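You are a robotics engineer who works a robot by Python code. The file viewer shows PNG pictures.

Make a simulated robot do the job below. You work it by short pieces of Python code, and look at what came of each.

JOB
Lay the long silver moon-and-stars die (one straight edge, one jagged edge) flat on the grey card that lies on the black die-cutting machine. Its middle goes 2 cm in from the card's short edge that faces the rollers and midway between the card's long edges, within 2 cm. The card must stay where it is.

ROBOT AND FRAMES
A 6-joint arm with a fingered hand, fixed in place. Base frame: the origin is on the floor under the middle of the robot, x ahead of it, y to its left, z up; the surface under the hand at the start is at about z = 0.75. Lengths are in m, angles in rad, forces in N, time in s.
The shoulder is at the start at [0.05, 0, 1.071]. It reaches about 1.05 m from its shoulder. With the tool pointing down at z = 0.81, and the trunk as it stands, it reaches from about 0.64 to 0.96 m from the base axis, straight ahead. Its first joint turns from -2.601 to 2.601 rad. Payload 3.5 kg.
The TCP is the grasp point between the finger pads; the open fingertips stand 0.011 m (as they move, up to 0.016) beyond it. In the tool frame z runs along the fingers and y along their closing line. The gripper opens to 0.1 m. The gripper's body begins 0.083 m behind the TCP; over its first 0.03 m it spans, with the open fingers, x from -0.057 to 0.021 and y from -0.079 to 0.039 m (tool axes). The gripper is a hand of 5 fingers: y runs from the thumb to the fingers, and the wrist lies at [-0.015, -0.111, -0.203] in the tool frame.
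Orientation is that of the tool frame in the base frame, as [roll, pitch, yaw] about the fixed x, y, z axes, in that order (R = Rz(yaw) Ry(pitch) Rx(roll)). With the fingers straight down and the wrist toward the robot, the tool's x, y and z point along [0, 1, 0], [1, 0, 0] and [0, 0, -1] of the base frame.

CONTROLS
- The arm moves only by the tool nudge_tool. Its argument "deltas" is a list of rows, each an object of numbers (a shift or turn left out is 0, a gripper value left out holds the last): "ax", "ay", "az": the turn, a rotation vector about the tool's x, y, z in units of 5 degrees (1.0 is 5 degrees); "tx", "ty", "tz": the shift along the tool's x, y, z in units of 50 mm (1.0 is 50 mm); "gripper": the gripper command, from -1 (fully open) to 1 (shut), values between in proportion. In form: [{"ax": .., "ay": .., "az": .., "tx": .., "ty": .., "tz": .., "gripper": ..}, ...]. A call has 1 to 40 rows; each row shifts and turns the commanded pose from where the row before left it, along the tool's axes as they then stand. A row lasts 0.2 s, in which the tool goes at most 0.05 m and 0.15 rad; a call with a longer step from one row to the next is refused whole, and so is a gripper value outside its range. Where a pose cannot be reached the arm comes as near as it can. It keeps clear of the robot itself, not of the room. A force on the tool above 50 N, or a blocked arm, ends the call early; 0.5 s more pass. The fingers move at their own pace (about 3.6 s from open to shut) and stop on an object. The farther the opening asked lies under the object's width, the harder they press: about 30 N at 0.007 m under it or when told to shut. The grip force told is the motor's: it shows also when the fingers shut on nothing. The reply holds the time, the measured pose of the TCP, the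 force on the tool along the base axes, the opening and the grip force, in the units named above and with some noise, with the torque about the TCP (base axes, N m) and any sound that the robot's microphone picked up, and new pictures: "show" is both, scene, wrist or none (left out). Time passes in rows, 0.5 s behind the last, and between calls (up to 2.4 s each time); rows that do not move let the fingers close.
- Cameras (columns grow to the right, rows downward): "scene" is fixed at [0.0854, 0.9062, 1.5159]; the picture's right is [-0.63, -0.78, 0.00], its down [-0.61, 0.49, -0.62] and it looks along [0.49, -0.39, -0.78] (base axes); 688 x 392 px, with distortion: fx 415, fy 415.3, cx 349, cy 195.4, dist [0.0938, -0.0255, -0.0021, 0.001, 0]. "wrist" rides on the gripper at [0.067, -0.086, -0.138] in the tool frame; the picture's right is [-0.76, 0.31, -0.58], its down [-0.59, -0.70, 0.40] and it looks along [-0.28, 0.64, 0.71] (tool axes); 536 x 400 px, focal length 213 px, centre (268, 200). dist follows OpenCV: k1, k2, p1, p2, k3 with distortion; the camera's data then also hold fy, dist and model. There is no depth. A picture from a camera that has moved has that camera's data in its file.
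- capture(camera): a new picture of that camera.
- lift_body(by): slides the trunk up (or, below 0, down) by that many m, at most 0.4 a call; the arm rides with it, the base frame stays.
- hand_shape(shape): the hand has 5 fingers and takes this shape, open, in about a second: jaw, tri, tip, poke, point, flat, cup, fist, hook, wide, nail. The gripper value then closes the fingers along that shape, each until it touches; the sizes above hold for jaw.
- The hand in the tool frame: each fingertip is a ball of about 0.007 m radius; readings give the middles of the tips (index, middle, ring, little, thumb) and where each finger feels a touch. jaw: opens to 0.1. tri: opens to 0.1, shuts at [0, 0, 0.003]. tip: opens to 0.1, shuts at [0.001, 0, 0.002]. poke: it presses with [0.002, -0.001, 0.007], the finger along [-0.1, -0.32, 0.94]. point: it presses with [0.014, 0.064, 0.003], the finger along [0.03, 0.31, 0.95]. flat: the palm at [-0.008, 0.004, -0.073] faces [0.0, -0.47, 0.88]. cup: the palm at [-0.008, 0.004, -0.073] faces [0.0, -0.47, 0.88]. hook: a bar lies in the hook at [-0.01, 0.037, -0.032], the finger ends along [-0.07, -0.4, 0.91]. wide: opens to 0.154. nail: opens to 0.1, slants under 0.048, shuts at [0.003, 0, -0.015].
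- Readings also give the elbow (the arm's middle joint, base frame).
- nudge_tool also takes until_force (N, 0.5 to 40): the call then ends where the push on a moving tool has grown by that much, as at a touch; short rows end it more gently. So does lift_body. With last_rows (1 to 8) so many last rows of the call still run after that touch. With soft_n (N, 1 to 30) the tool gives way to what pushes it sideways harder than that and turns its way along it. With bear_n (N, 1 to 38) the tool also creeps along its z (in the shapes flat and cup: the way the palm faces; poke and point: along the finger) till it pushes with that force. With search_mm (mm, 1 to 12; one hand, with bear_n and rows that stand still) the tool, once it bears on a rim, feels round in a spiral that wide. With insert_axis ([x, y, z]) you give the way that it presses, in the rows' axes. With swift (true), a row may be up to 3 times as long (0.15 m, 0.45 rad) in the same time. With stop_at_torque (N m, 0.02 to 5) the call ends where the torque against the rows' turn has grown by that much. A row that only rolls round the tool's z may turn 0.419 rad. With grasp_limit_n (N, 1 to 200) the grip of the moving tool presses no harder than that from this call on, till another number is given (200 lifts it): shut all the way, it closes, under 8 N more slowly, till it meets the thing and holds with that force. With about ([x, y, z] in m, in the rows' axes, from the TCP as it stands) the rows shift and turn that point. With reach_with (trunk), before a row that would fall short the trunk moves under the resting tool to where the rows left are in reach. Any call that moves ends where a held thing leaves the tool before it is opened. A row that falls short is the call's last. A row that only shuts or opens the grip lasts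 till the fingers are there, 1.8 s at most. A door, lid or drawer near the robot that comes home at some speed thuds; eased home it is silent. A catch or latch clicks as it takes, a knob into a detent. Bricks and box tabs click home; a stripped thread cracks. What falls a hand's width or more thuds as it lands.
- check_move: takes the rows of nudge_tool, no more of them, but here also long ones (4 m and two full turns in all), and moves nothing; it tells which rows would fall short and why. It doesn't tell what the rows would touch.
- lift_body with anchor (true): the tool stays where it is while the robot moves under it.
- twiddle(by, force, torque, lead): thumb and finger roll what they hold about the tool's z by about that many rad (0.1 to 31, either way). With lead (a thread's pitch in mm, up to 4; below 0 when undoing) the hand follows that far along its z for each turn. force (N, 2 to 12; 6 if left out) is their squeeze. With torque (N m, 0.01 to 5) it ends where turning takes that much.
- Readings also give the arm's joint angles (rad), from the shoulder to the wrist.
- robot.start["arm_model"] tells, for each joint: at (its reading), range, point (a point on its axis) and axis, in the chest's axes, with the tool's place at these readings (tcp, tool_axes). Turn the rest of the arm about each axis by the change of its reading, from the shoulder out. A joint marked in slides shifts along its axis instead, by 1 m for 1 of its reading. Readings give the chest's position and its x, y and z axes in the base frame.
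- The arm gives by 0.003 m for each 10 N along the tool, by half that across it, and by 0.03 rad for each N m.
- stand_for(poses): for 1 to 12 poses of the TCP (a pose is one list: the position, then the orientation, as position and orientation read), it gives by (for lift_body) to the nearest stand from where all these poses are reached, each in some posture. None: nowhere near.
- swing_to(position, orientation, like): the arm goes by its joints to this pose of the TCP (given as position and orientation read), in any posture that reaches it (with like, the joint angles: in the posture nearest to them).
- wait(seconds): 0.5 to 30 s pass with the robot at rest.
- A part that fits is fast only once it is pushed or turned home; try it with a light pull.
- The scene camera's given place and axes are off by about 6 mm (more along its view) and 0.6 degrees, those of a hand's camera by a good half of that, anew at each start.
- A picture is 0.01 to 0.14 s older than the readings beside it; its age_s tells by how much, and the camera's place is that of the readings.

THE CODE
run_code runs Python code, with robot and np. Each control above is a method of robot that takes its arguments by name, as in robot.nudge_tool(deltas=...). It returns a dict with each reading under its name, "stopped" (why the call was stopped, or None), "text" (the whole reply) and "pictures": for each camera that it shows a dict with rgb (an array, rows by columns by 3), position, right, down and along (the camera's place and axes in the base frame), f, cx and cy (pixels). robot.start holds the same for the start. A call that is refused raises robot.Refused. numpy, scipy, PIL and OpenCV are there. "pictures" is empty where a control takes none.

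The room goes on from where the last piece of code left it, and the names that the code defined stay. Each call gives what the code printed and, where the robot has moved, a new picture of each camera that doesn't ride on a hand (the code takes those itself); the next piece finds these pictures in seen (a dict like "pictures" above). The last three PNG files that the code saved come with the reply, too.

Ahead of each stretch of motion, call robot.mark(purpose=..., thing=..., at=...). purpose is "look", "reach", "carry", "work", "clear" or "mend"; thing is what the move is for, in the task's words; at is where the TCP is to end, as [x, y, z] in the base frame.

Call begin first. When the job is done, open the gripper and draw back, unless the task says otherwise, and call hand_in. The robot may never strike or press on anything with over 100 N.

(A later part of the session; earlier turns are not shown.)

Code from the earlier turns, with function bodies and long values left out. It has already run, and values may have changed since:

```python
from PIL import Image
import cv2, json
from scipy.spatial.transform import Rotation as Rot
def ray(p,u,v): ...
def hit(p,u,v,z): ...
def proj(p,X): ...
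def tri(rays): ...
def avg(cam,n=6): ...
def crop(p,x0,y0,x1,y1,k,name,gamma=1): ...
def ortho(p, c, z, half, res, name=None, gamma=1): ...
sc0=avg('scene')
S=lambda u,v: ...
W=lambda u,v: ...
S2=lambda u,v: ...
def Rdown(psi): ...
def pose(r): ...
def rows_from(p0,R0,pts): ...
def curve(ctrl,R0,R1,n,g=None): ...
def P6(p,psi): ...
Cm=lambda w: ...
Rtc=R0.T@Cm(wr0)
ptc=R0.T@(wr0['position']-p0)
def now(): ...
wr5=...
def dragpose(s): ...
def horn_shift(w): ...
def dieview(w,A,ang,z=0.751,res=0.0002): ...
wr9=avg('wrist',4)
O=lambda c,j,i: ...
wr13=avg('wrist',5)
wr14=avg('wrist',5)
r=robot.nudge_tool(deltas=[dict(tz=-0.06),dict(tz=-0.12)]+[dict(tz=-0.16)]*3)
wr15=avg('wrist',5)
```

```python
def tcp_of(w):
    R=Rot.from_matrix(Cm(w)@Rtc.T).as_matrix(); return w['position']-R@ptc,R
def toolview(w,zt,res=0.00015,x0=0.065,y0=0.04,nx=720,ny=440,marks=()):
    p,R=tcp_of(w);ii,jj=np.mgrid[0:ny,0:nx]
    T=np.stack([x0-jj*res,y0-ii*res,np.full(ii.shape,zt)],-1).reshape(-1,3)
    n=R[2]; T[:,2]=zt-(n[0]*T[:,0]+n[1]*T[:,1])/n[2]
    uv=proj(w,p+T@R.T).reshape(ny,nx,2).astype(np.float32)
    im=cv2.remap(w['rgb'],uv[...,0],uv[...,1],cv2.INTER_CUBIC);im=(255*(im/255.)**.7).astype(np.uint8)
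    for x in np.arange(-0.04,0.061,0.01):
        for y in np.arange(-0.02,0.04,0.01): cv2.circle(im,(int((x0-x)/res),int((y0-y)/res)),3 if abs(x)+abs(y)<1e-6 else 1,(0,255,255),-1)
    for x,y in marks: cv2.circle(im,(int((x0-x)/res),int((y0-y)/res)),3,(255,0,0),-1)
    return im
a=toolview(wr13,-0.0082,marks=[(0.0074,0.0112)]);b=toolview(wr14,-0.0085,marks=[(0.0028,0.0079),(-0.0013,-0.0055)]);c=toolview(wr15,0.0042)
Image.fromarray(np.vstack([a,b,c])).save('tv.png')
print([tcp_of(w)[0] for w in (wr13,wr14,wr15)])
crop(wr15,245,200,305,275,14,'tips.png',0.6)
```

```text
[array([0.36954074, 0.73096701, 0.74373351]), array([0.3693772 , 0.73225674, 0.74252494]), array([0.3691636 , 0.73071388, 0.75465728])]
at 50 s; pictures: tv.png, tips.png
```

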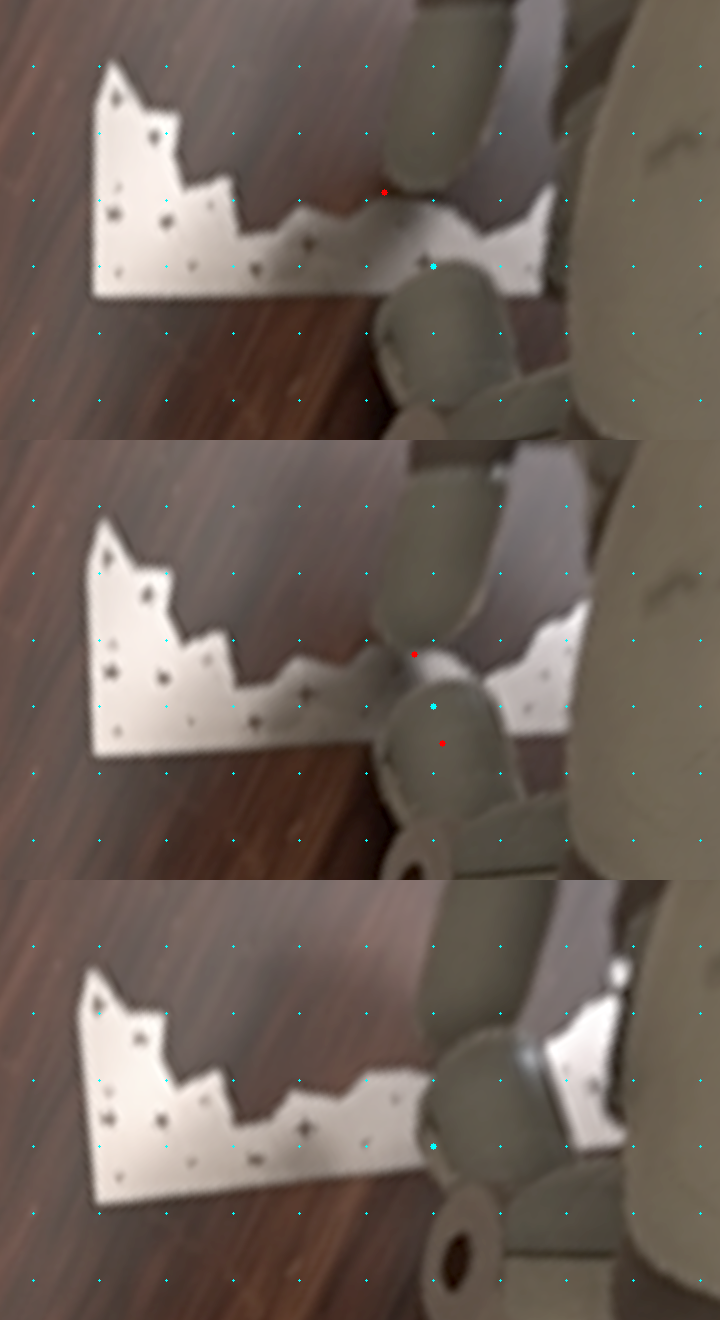

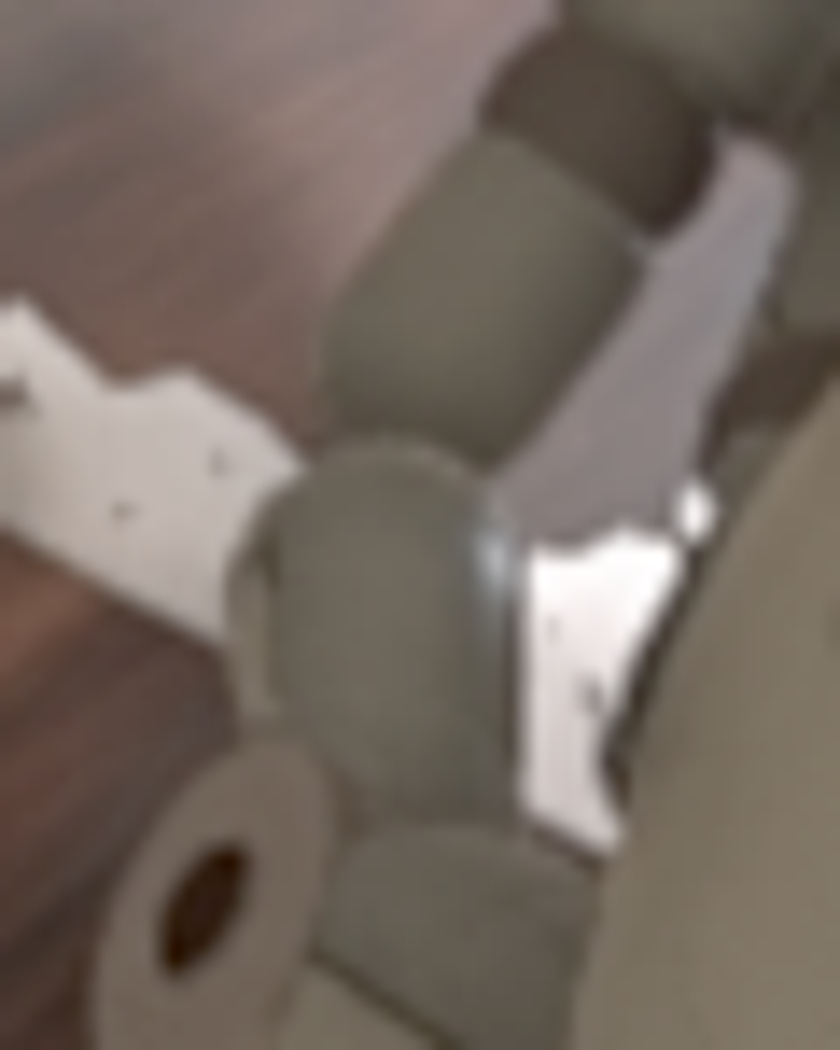

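```python
robot.mark(purpose='mend',thing='moon-and-stars die',at=[0.372,0.731,0.742])
rows=[dict(tx=0.005,ty=0.01,tz=0.04,az=0.14,ax=-0.08,gripper=0.72)]*4+[dict(tz=0.02)]*9
r=robot.nudge_tool(deltas=rows,until_force=3);print(r['text'])
r=robot.nudge_tool(deltas=[{}]*3,bear_n=4);print(r['text'])
wr16=avg('wrist',5); r16=r
Image.fromarray(toolview(wr16,-0.0085,marks=[t[:2] for t in r.get('touch',[]) if t])).save('tv.png')
```

```text
t: 52.2
position: [0.3742, 0.7321, 0.7441]
orientation: [3.102, -0.004, 1.191]
ft_force: [0.2, 1.3, 2.2]
wrist_torque: [0.02, 0.03, 0.02]
gripper_width: 0.0133
finger_force: 0.0
shape: nail
fingertips: [[0.0029, 0.0134, -0.0147], [-0.0076, -0.0123, -0.0316], [-0.0236, -0.0164, -0.0408], [-0.033, -0.0157, -0.0483], [0.0023, -0.0148, -0.0151]]
touch: [[0.0051, 0.013, -0.0056], -, -, -, [-0.0019, -0.0156, -0.007]]
joint angles: [-1.306, 1.41, 0.0, 0.316, -0.682, -1.513, 1.766]
elbow: [0.2316, 0.664, 0.9596]
joints allow a turn about the tool's z of: [0.175, -2.967]
trunk travel left (down, up): [-0.566, 0.144]
chest position: [0.0009, 0.0029, 1.07]
chest axes: [[1.0, 0.0, 0.0001], [0.0, 1.0, -0.0024], [-0.0001, 0.0024, 1.0]]
stopped in row 11: the force on the tool changed by as much as was asked; the commanded pose now lies on the row's line, as far along as the tool got
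t: 53.1
position: [0.3746, 0.7324, 0.744]
orientation: [3.102, -0.004, 1.191]
ft_force: [-0.4, -1.7, 5.0]
mean force: [-0.28, -0.77, 3.26]
wrist_torque: [0.02, 0.0, 0.01]
gripper_width: 0.0136
finger_force: 0.1
shape: nail
fingertips: [[0.0032, 0.0141, -0.0138], [-0.0076, -0.0123, -0.0316], [-0.0236, -0.0164, -0.0408], [-0.033, -0.0157, -0.0483], [0.0023, -0.0148, -0.0151]]
touch: [[0.0063, 0.013, -0.0056], -, -, -, [-0.0006, -0.016, -0.0074]]
joint angles: [-1.306, 1.41, 0.0, 0.318, -0.682, -1.511, 1.766]
elbow: [0.2333, 0.6633, 0.9565]
joints allow a turn about the tool's z of: [0.175, -2.967]
trunk travel left (down, up): [-0.566, 0.144]
chest position: [0.0007, 0.0026, 1.0701]
chest axes: [[1.0, 0.0001, 0.0003], [-0.0001, 1.0, -0.002], [-0.0003, 0.002, 1.0]]
at 53 s; pictures: scene, tv.png
```

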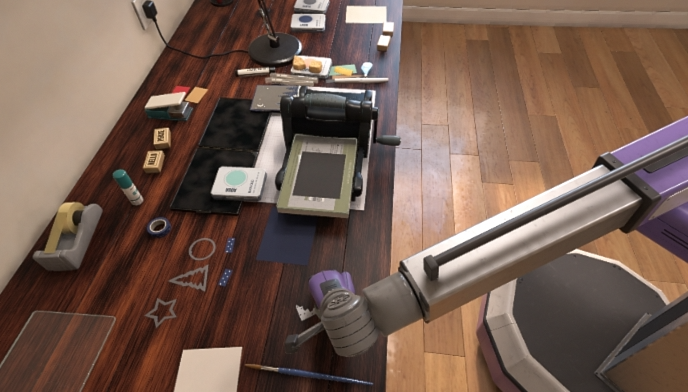

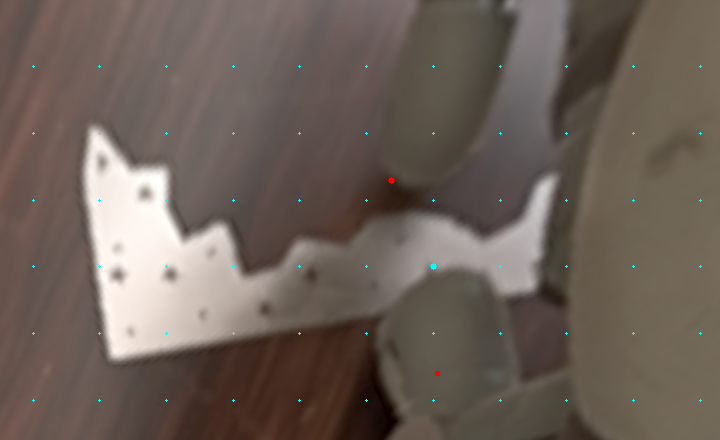

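```python
r=robot.nudge_tool(deltas=[dict(gripper=1)]+[{}]*3,bear_n=4,grasp_limit_n=3);print(r['text'])
wr17=avg('wrist',5); r17=r
Image.fromarray(toolview(wr17,-0.0085,marks=[t[:2] for t in r.get('touch',[]) if t])).save('tv.png')
crop(wr17,180,150,340,310,6,'wrist.png',0.7)
```

```text
t: 54.7
position: [0.3735, 0.7315, 0.7426]
orientation: [3.102, -0.004, 1.191]
ft_force: [-1.1, 0.6, 2.6]
mean force: [-0.79, 0.38, 3.5]
wrist_torque: [0.02, -0.02, 0.0]
gripper_width: 0.0034
finger_force: 0.0
shape: nail
fingertips: [[0.004, 0.0093, -0.0165], [-0.0076, -0.0123, -0.0316], [-0.0236, -0.0164, -0.0408], [-0.033, -0.0157, -0.0483], [0.0024, -0.0041, -0.016]]
touch: [[0.0062, 0.0064, -0.0099], -, -, -, [0.002, -0.0024, -0.0095]]
joint angles: [-1.306, 1.408, 0.0, 0.316, -0.682, -1.511, 1.766]
elbow: [0.2283, 0.6649, 0.9562]
joints allow a turn about the tool's z of: [0.0, -2.967]
trunk travel left (down, up): [-0.566, 0.144]
chest position: [0.0008, 0.0028, 1.0701]
chest axes: [[1.0, 0.0, 0.0002], [0.0, 1.0, -0.0022], [-0.0002, 0.0022, 1.0]]
at 55 s; pictures: scene, tv.png, wrist.png
```

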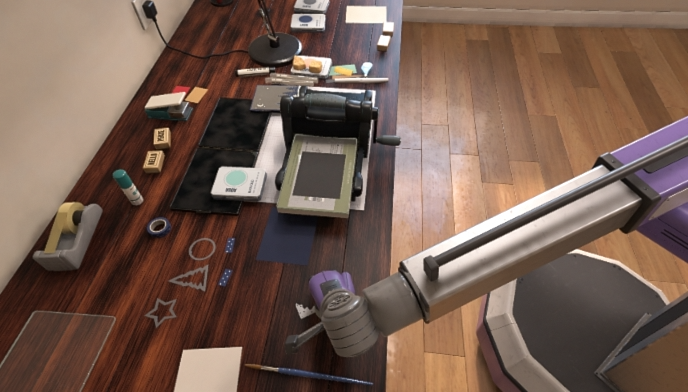

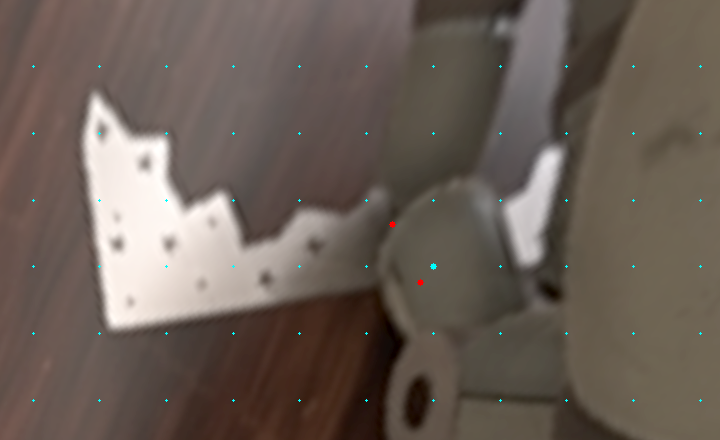

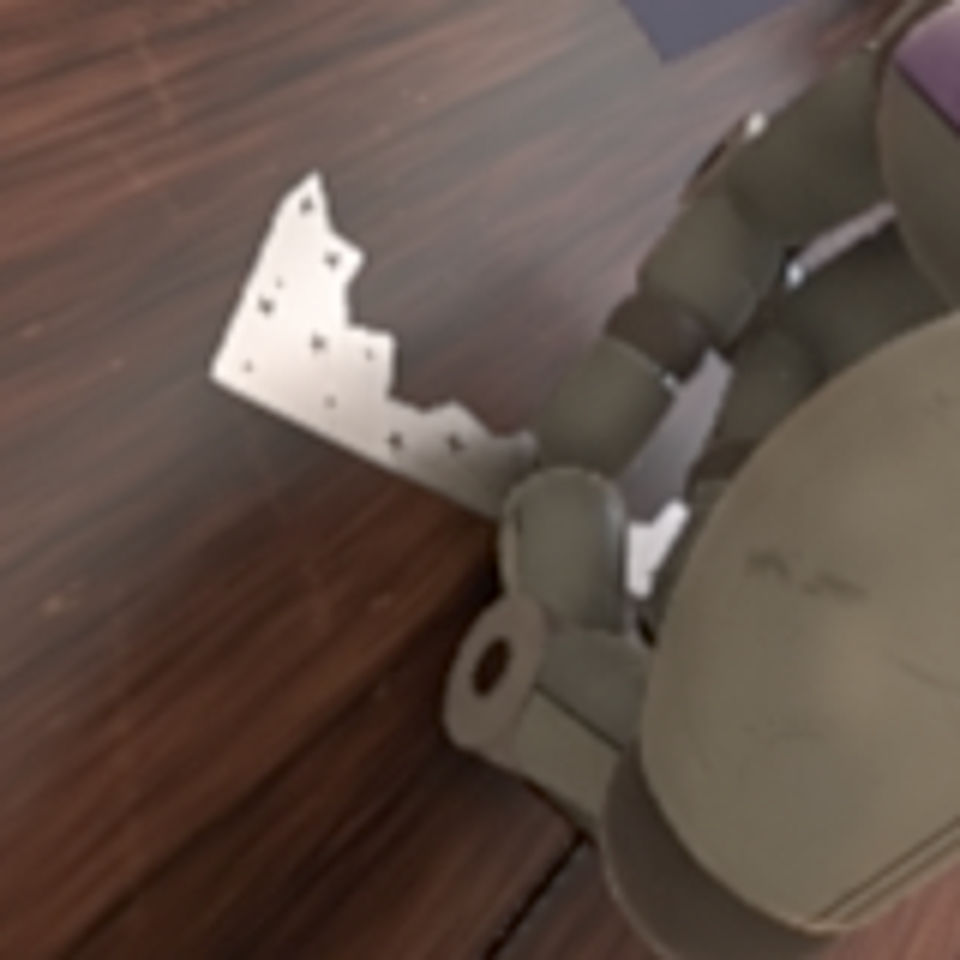

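```python
r=robot.wait(seconds=0.5);print(r['text'])
wr18=avg('wrist',8); r18=r
a=np.hstack([w['rgb'][195:275,235:305] for w in (wr14,wr16,wr18)])
Image.fromarray((255*(a/255.)**.55).astype(np.uint8)).resize((210*8,640),Image.BICUBIC).save('tips.png')
```

```text
t: 55.2
position: [0.3745, 0.7308, 0.7417]
orientation: [3.102, -0.004, 1.191]
ft_force: [0.8, 0.1, 0.7]
mean force: [-0.15, 0.14, 2.56]
wrist_torque: [0.04, -0.04, 0.01]
gripper_width: 0.002
finger_force: 3.1
shape: nail
fingertips: [[0.0035, 0.0079, -0.0172], [-0.0084, -0.013, -0.0353], [-0.0243, -0.0175, -0.0429], [-0.0335, -0.0157, -0.0515], [0.0028, -0.0056, -0.0173]]
touch: [[0.0077, 0.0045, -0.011], -, -, -, [-0.0002, -0.0004, -0.0119]]
joint angles: [-1.306, 1.408, 0.0, 0.316, -0.682, -1.511, 1.766]
elbow: [0.231, 0.6643, 0.9607]
trunk travel left (down, up): [-0.566, 0.144]
chest position: [0.0011, 0.0029, 1.07]
chest axes: [[1.0, -0.0001, 0.0001], [0.0001, 1.0, -0.0023], [-0.0001, 0.0023, 1.0]]
at 55 s; pictures: scene, tips.png
```

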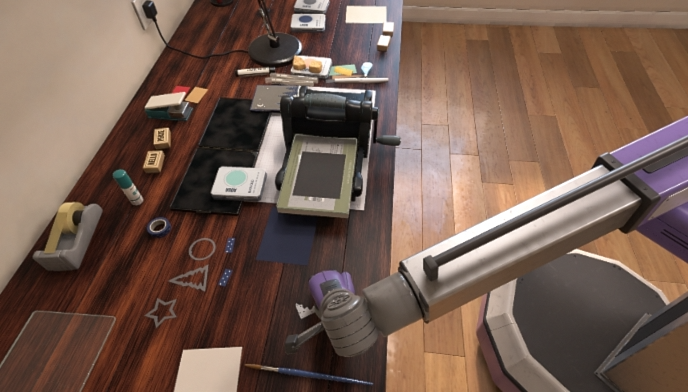

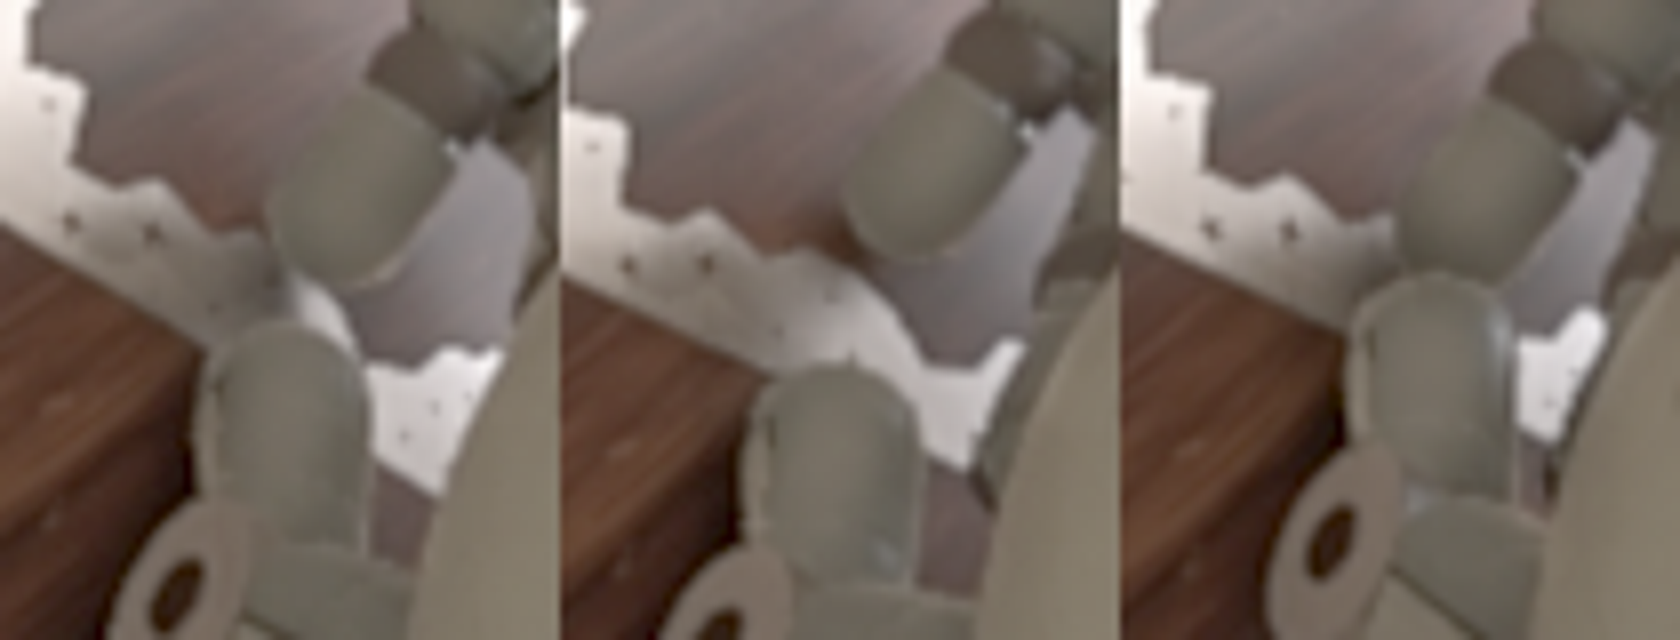

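```python
robot.mark(purpose='carry',thing='moon-and-stars die',at=[0.374,0.731,0.752])
r=robot.nudge_tool(deltas=[dict(tz=-0.03),dict(tz=-0.04),dict(tz=-0.05),dict(tz=-0.06)]);print(r['text'])
wr19=avg('wrist',5); r19=r
Image.fromarray(np.vstack([toolview(wr18,-0.0093),toolview(wr19,-0.0093),toolview(wr19,r['position'][2]-0.751)])).save('tv.png')
crop(wr19,180,150,340,310,6,'wrist.png',0.7)
```

```text
t: 56.2
position: [0.3729, 0.7331, 0.7474]
orientation: [3.102, -0.004, 1.191]
ft_force: [-0.2, -0.1, 0.1]
wrist_torque: [-0.01, 0.0, -0.02]
gripper_width: 0.0019
finger_force: 3.2
shape: nail
fingertips: [[0.0035, 0.0079, -0.0172], [-0.0081, -0.0134, -0.0396], [-0.0232, -0.0177, -0.0476], [-0.0329, -0.0171, -0.0554], [0.0028, -0.0056, -0.0173]]
joint angles: [-1.306, 1.415, 0.0, 0.316, -0.682, -1.517, 1.763]
elbow: [0.2275, 0.6631, 0.9649]
joints allow a turn about the tool's z of: [0.175, -2.967]
trunk travel left (down, up): [-0.566, 0.144]
chest position: [0.001, 0.003, 1.0701]
chest axes: [[1.0, 0.0, 0.0001], [0.0, 1.0, -0.0024], [-0.0001, 0.0024, 1.0]]
stopped in row 4: the held thing left the tool; the commanded pose is now the measured one
at 56 s; pictures: scene, tv.png, wrist.png
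```

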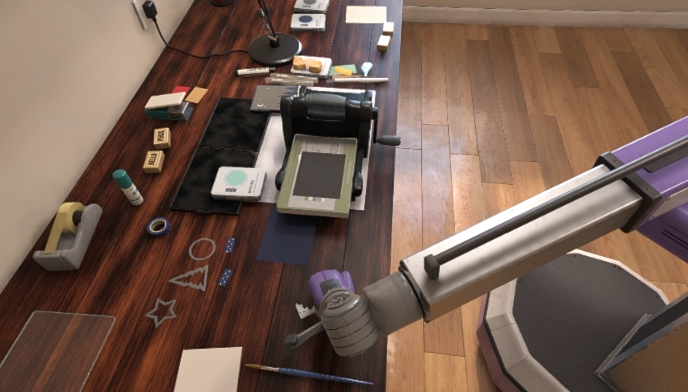

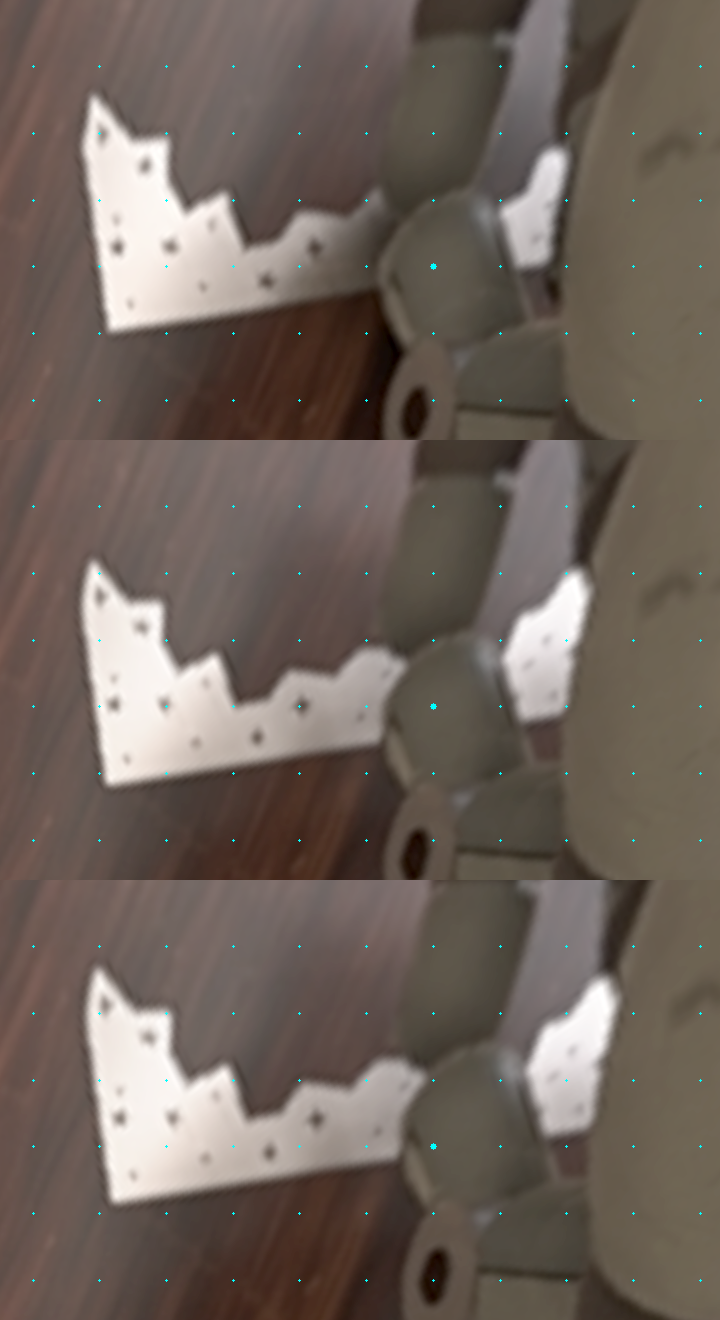

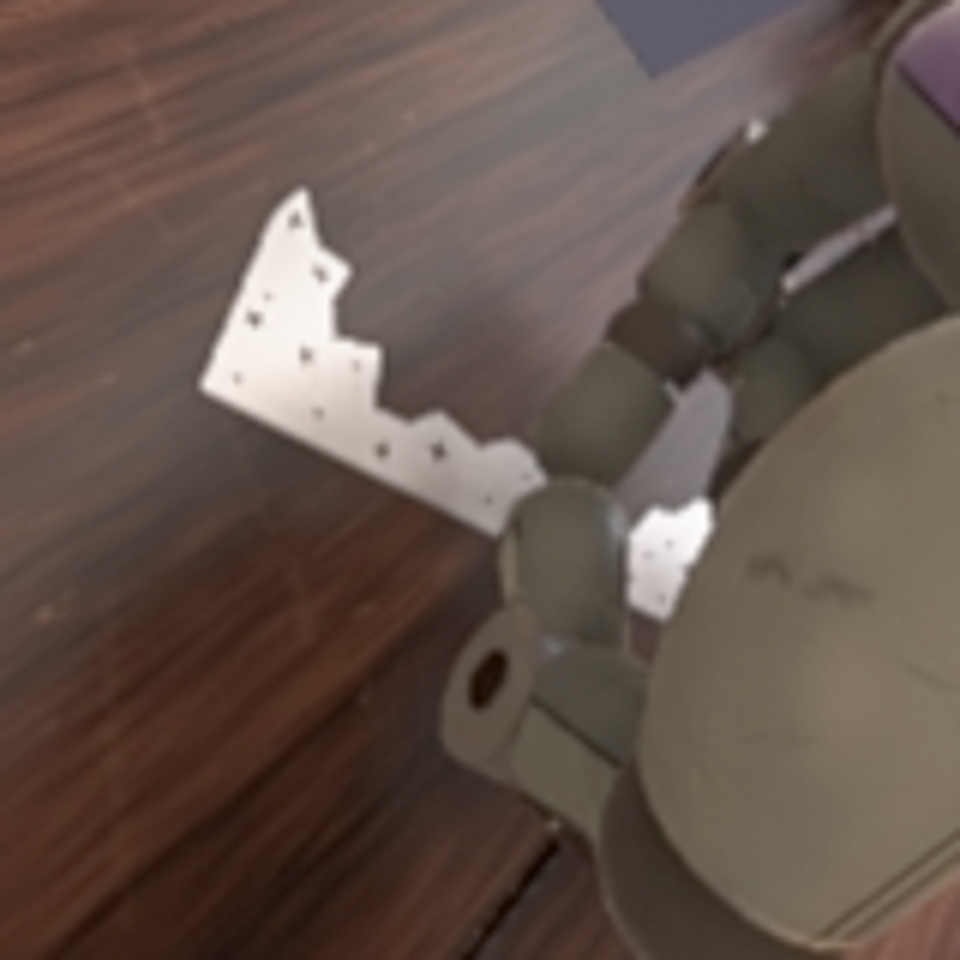

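```python
ims=[ortho(w,[0.33,0.65],0.75,0.15,0.0005,None,0.7) for w in (sc0,wr5,wr9,wr19)]
for im in ims:
    for x in np.arange(0.2,0.47,0.02):
        y=(0.673-0.684*x)/0.729; cv2.circle(im,(int((0.8-y)/.0005),int((0.48-x)/.0005)),2,(0,255,0),-1)
Image.fromarray(np.vstack([np.hstack(ims[:2]),np.hstack(ims[2:])])).save('edge.png')
Image.fromarray(wr9['rgb']).resize((1072,800),Image.LANCZOS).save('wristfull.png')
```

```text
at 56 s; pictures: edge.png, wristfull.png
```

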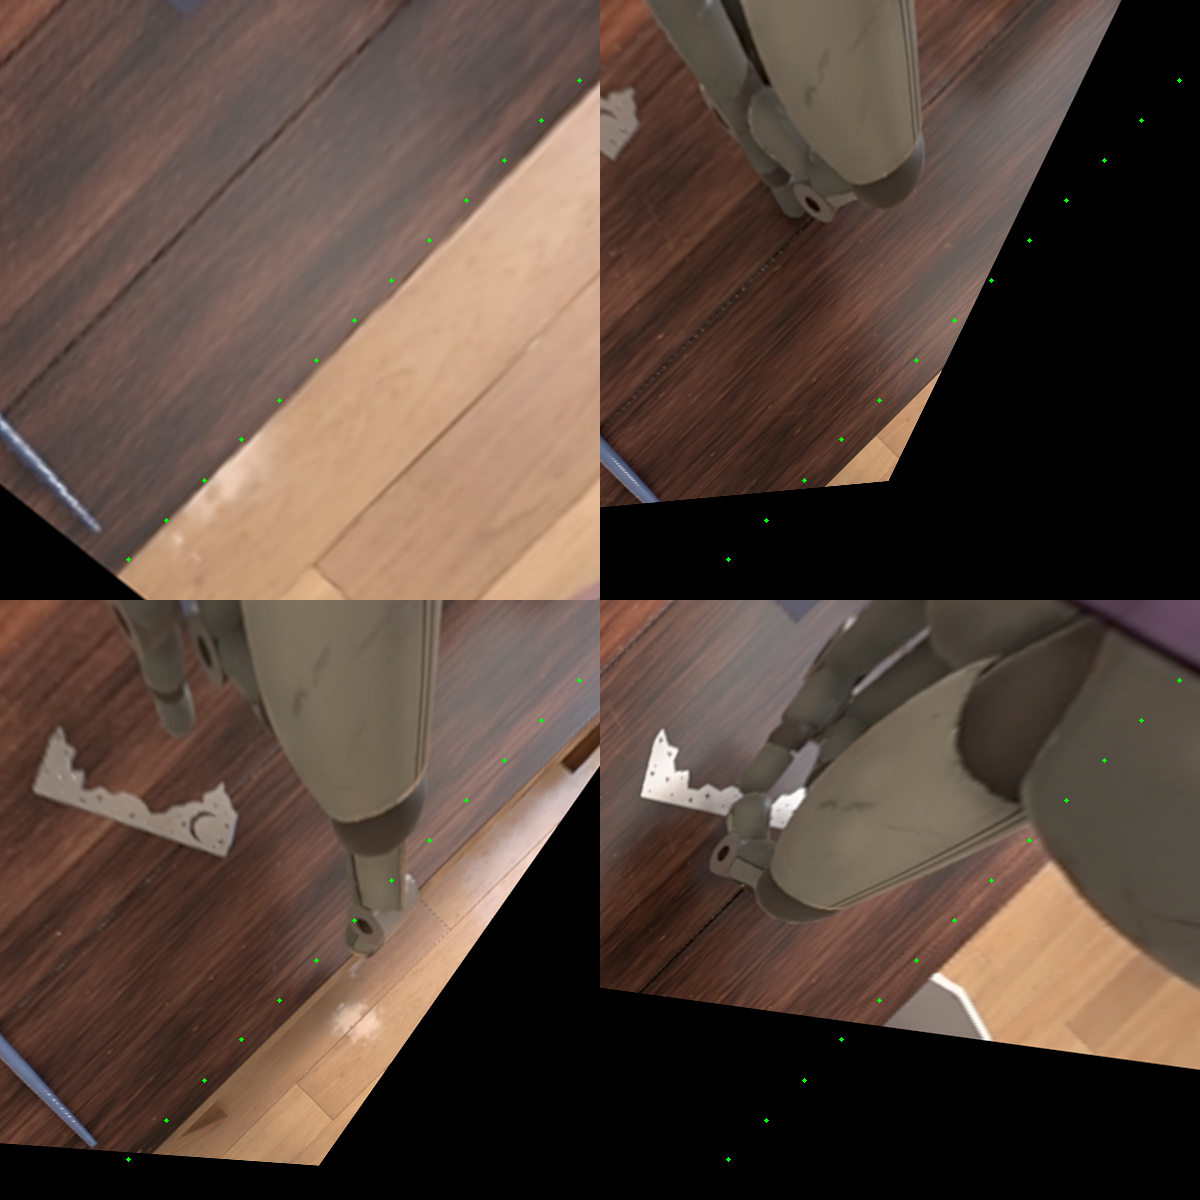

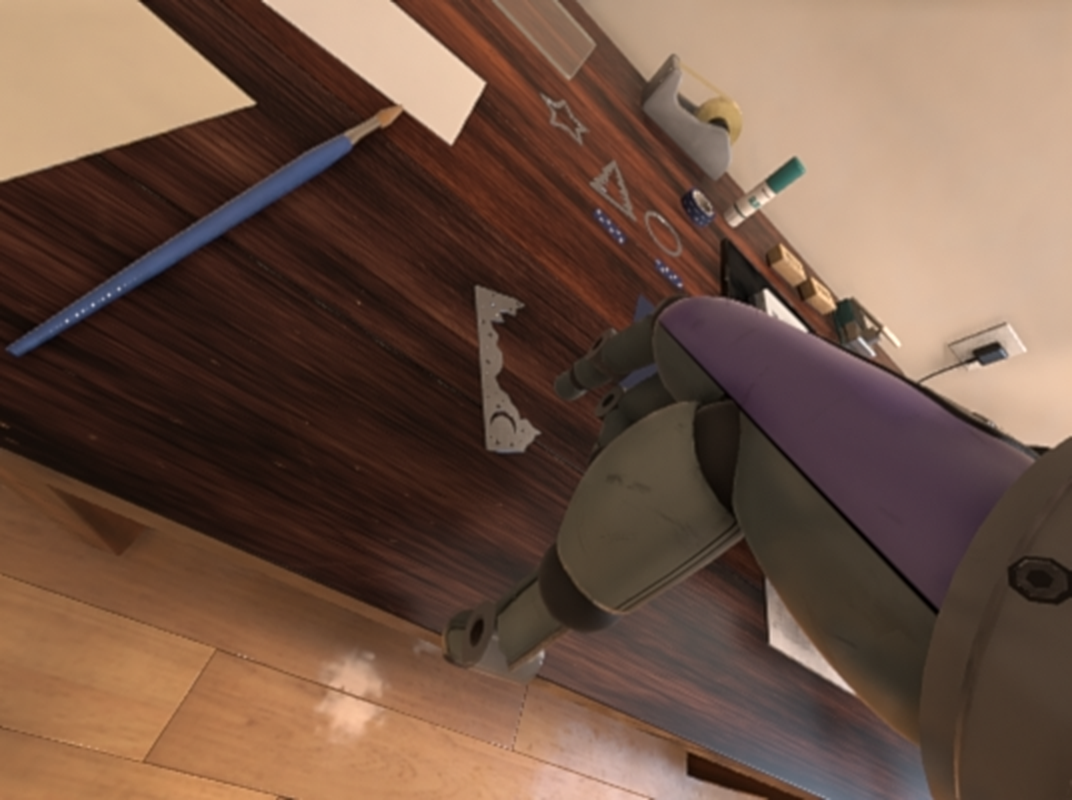

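```python
robot.mark(purpose='mend',thing='moon-and-stars die',at=[0.377,0.731,0.742])
rows=[dict(ty=0.036,ax=0.1,gripper=0.62),dict(ty=0.036,ax=0.1),{},dict(tz=0.01,gripper=0.74),dict(tz=0.02)]+[dict(tz=0.02)]*8
r=robot.nudge_tool(deltas=rows,until_force=4);print(r['text'])
r=robot.nudge_tool(deltas=[{}]*4,bear_n=6);print(r['text'])
wr20=avg('wrist',5); r20=r
Image.fromarray(toolview(wr20,-0.0085,marks=[t[:2] for t in r.get('touch',[]) if t])).save('tv.png')
```

```text
t: 59.4
position: [0.3757, 0.7313, 0.7435]
orientation: [3.117, -0.008, 1.19]
ft_force: [-0.1, 0.2, 0.4]
wrist_torque: [0.0, 0.01, -0.03]
gripper_width: 0.0138
finger_force: 0.0
shape: nail
fingertips: [[0.0036, 0.0137, -0.0151], [-0.009, -0.0127, -0.0327], [-0.0234, -0.0172, -0.0411], [-0.0327, -0.0162, -0.0493], [0.0031, -0.0154, -0.0154]]
joint angles: [-1.299, 1.412, 0.0, 0.316, -0.668, -1.504, 1.759]
elbow: [0.235, 0.6626, 0.9589]
joints allow a turn about the tool's z of: [0.175, -2.967]
trunk travel left (down, up): [-0.566, 0.144]
chest position: [0.001, 0.0029, 1.07]
chest axes: [[1.0, 0.0, 0.0001], [0.0, 1.0, -0.0024], [-0.0001, 0.0024, 1.0]]
stopped in row 12: the force on the tool changed by as much as was asked; the commanded pose now lies on the row's line, as far along as the tool got
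t: 60.6
position: [0.3759, 0.7313, 0.7433]
orientation: [3.117, -0.01, 1.19]
ft_force: [-1.8, -1.2, 5.2]
mean force: [0.39, 0.84, 5.17]
wrist_torque: [0.04, -0.02, -0.01]
gripper_width: 0.0134
finger_force: 0.2
shape: nail
fingertips: [[0.0038, 0.0138, -0.0148], [-0.009, -0.0127, -0.0327], [-0.0234, -0.0172, -0.0411], [-0.0327, -0.0162, -0.0493], [0.0024, -0.0141, -0.0146]]
touch: [[0.0075, 0.012, -0.0076], -, -, -, [-0.0007, -0.0161, -0.0067]]
joint angles: [-1.297, 1.412, 0.0, 0.316, -0.668, -1.503, 1.761]
elbow: [0.2339, 0.6631, 0.9579]
joints allow a turn about the tool's z of: [0.175, -2.967]
trunk travel left (down, up): [-0.566, 0.144]
chest position: [0.0008, 0.0025, 1.0701]
chest axes: [[1.0, 0.0, 0.0003], [0.0, 1.0, -0.0019], [-0.0003, 0.0019, 1.0]]
at 61 s; pictures: scene, tv.png
```

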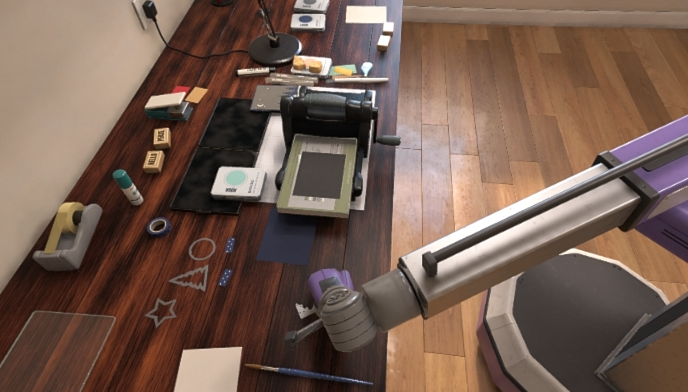

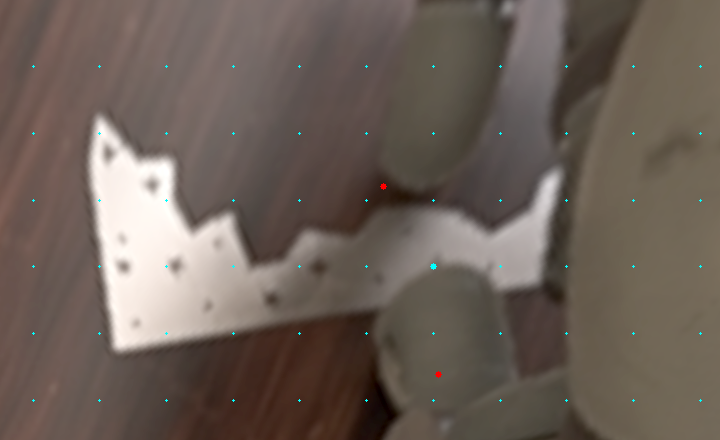

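```python
r=robot.nudge_tool(deltas=[dict(gripper=1)]+[{}]*4,bear_n=6,grasp_limit_n=5);print(r['text'])
wr21=avg('wrist',5); r21=r
Image.fromarray(np.vstack([toolview(wr20,-0.0085),toolview(wr21,-0.0085,marks=[t[:2] for t in r.get('touch',[]) if t])])).save('tv.png')
```

```text
t: 64.2
position: [0.3758, 0.7311, 0.7397]
orientation: [3.117, -0.01, 1.19]
ft_force: [-0.3, -1.5, 5.2]
mean force: [0.92, -0.54, 4.84]
wrist_torque: [-0.02, -0.01, 0.03]
gripper_width: 0.0013
finger_force: 5.2
shape: nail
fingertips: [[0.0051, 0.0072, -0.0165], [-0.0083, -0.016, -0.0461], [-0.0224, -0.0193, -0.0534], [-0.0323, -0.0169, -0.0595], [0.0025, -0.0053, -0.018]]
joint angles: [-1.297, 1.408, 0.0, 0.316, -0.668, -1.501, 1.763]
elbow: [0.2343, 0.663, 0.9585]
joints allow a turn about the tool's z of: [0.175, -2.967]
trunk travel left (down, up): [-0.566, 0.144]
chest position: [0.0008, 0.0025, 1.0701]
chest axes: [[1.0, 0.0, 0.0002], [0.0, 1.0, -0.002], [-0.0002, 0.002, 1.0]]
at 64 s; pictures: scene, tv.png
```

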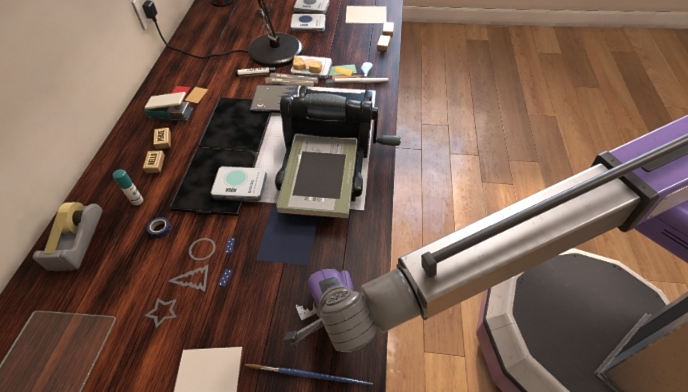

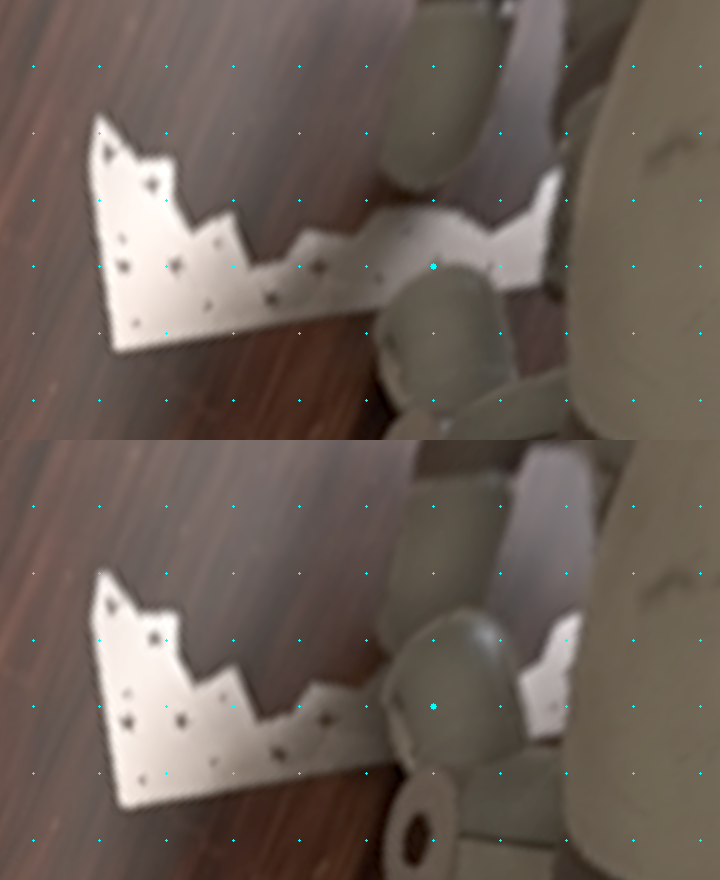

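```python
p,R=now()
robot.mark(purpose='work',thing='moon-and-stars die',at=[0.32,0.626,0.741])
d=np.array([-0.47,-0.88,0])
r=robot.nudge_tool(deltas=rows_from(p,R,[(p+d*s,R) for s in (0.001,0.003,0.0055,0.007)]),bear_n=5);print(r['text'])
wr22=avg('wrist',5); r22=r
Image.fromarray(np.vstack([toolview(wr21,-0.0095),toolview(wr22,-0.0095,marks=[t[:2] for t in r.get('touch',[]) if t])])).save('tv.png')
```

```text
t: 65.2
position: [0.3733, 0.7253, 0.741]
orientation: [3.117, -0.01, 1.19]
ft_force: [0.3, 1.5, 5.0]
wrist_torque: [-0.02, 0.0, 0.02]
gripper_width: 0.0008
finger_force: 4.8
shape: nail
fingertips: [[0.0051, 0.0072, -0.0165], [-0.0083, -0.016, -0.0461], [-0.0224, -0.0193, -0.0534], [-0.0323, -0.0173, -0.0613], [0.0025, -0.0053, -0.018]]
joint angles: [-1.299, 1.407, 0.0, 0.311, -0.668, -1.499, 1.765]
elbow: [0.2313, 0.6566, 0.9608]
joints allow a turn about the tool's z of: [0.175, -2.967]
trunk travel left (down, up): [-0.566, 0.144]
chest position: [0.0009, 0.0027, 1.0701]
chest axes: [[1.0, 0.0, 0.0002], [0.0, 1.0, -0.0021], [-0.0002, 0.0021, 1.0]]
at 65 s; pictures: scene, tv.png
```

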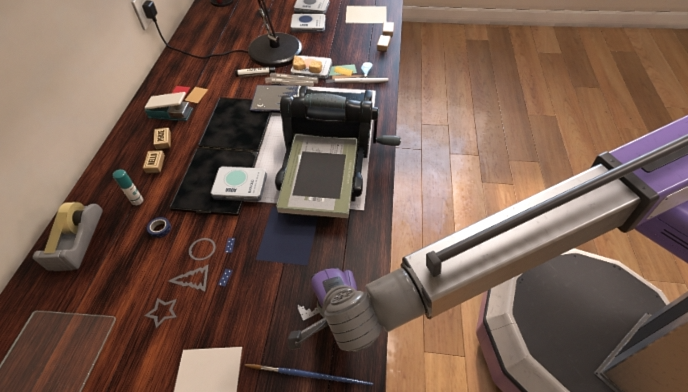

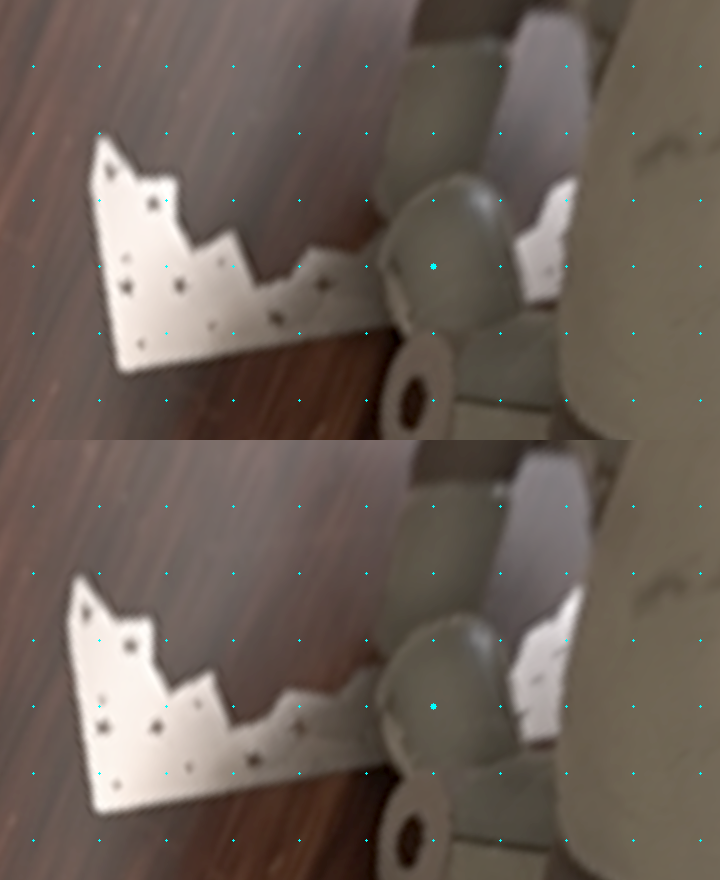

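```python
def tv2(w): return toolview(w,-0.0092,res=0.0003,x0=0.14,y0=0.14,nx=600,ny=700)
a,b=tv2(wr21),tv2(wr22)
for name,(y0,y1,x0,x1) in dict(die=(390,530,290,400),tab1=(60,300,60,300),navy=(40,250,350,560),tab2=(300,600,40,250)).items():
    m=cv2.matchTemplate(b[y0-30:y1+30,x0-30:x1+30],a[y0:y1,x0:x1],cv2.TM_CCOEFF_NORMED);_,mx,_,l=cv2.minMaxLoc(m);print(name,(np.array(l)-30)*-0.3,mx)
Image.fromarray(np.hstack([a,b])).save('tv.png')
```

```text
die [ 3.3 -0.3] 0.9679784178733826
tab1 [6.3 1.5] 0.9793877601623535
navy [ 0.3 -0.6] 0.9609191417694092
tab2 [6.6 0.9] 0.9754465818405151
at 65 s; pictures: tv.png
```

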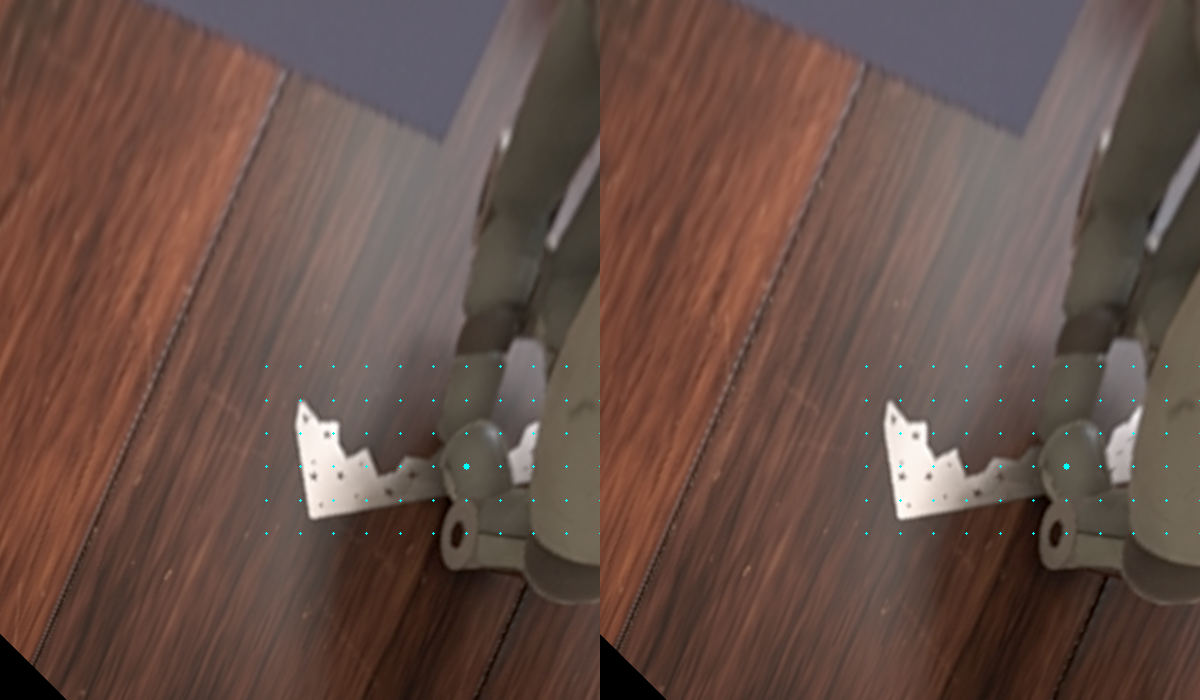

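```python
p,R=now(); pc=p-[0,0,0.0015]
Rk=Rdown(-10)
ct=np.array([0.384,0.765,0.751])
tgt=ct-Rk@np.array([0.013,0.063,0.003])+[0,0,0.024]
rows=rows_from(pc,R,[(pc+[0,0,0.0015],R),(pc+[0,0,0.004],R)]+curve([pc+[0,0,0.004],pc+[0,0,0.035],tgt+[0.02,-0.01,0.002],tgt],R,Rk,8))
c=robot.check_move(deltas=rows+[dict(tz=0.55)]);print(tgt,c['text'])
if 'every row' in c['text']:
    robot.mark(purpose='mend',thing='moon-and-stars die',at=(tgt-[0,0,0.024]).tolist())
    r=robot.nudge_tool(deltas=rows)
    print(r['position'],r['stopped'])
    if r['stopped']:
        p,R=pose(r)
        r=robot.nudge_tool(deltas=rows_from(p,R,curve([p,p+[0,0,0.025],tgt+[0.02,-0.01,0.002],tgt],R,Rk,7)));print(r['position'],r['stopped'])
    r=robot.hand_shape(shape='point');print(r['text'])
    wr23=avg('wrist',5); r23=r
    crop(wr23,180,100,340,290,5,'wrist.png',0.7)
    ortho(wr23,[0.39,0.75],0.751,0.08,0.0002,'die_w.png',0.7);print(now())
```

```text
[0.31969969 0.76313733 0.778     ] every row is in reach
fingertips at the last pose, as now bent (base frame): [[0.327, 0.766, 0.767], [0.302, 0.757, 0.796], [0.297, 0.743, 0.803], [0.297, 0.734, 0.811], [0.315, 0.766, 0.768]]
[0.3727, 0.7238, 0.7432] stopped in row 3: the held thing left the tool; the commanded pose is now the measured one
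[0.3187, 0.7624, 0.7791] None
t: 69.5
position: [0.3188, 0.7623, 0.7791]
orientation: [-3.14, -0.005, 1.395]
ft_force: [-1.0, 0.5, 0.0]
wrist_torque: [-0.01, 0.01, -0.01]
gripper_width: 0.0002
finger_force: 0.1
shape: point
fingertips: [[0.0143, 0.067, -0.005], [-0.0101, -0.0186, -0.0401], [-0.0234, -0.0197, -0.0428], [-0.0353, -0.0186, -0.0467], [0.0189, 0.0334, -0.0257]]
joint angles: [-1.368, 1.459, 0.0, 0.305, -0.648, -1.461, 1.621]
elbow: [0.1865, 0.667, 0.996]
trunk travel left (down, up): [-0.566, 0.144]
chest position: [0.0009, 0.0031, 1.0701]
chest axes: [[1.0, 0.0, 0.0002], [0.0, 1.0, -0.0025], [-0.0002, 0.0025, 1.0]]
(array([0.316439  , 0.76315481, 0.77860911]), array([[ 0.17362125,  0.98481188, -0.00110747],
       [ 0.98479896, -0.17361285,  0.00543971],
       [ 0.00516483, -0.00203508, -0.99998459]]))
at 69 s; pictures: scene, wrist.png, die_w.png
```

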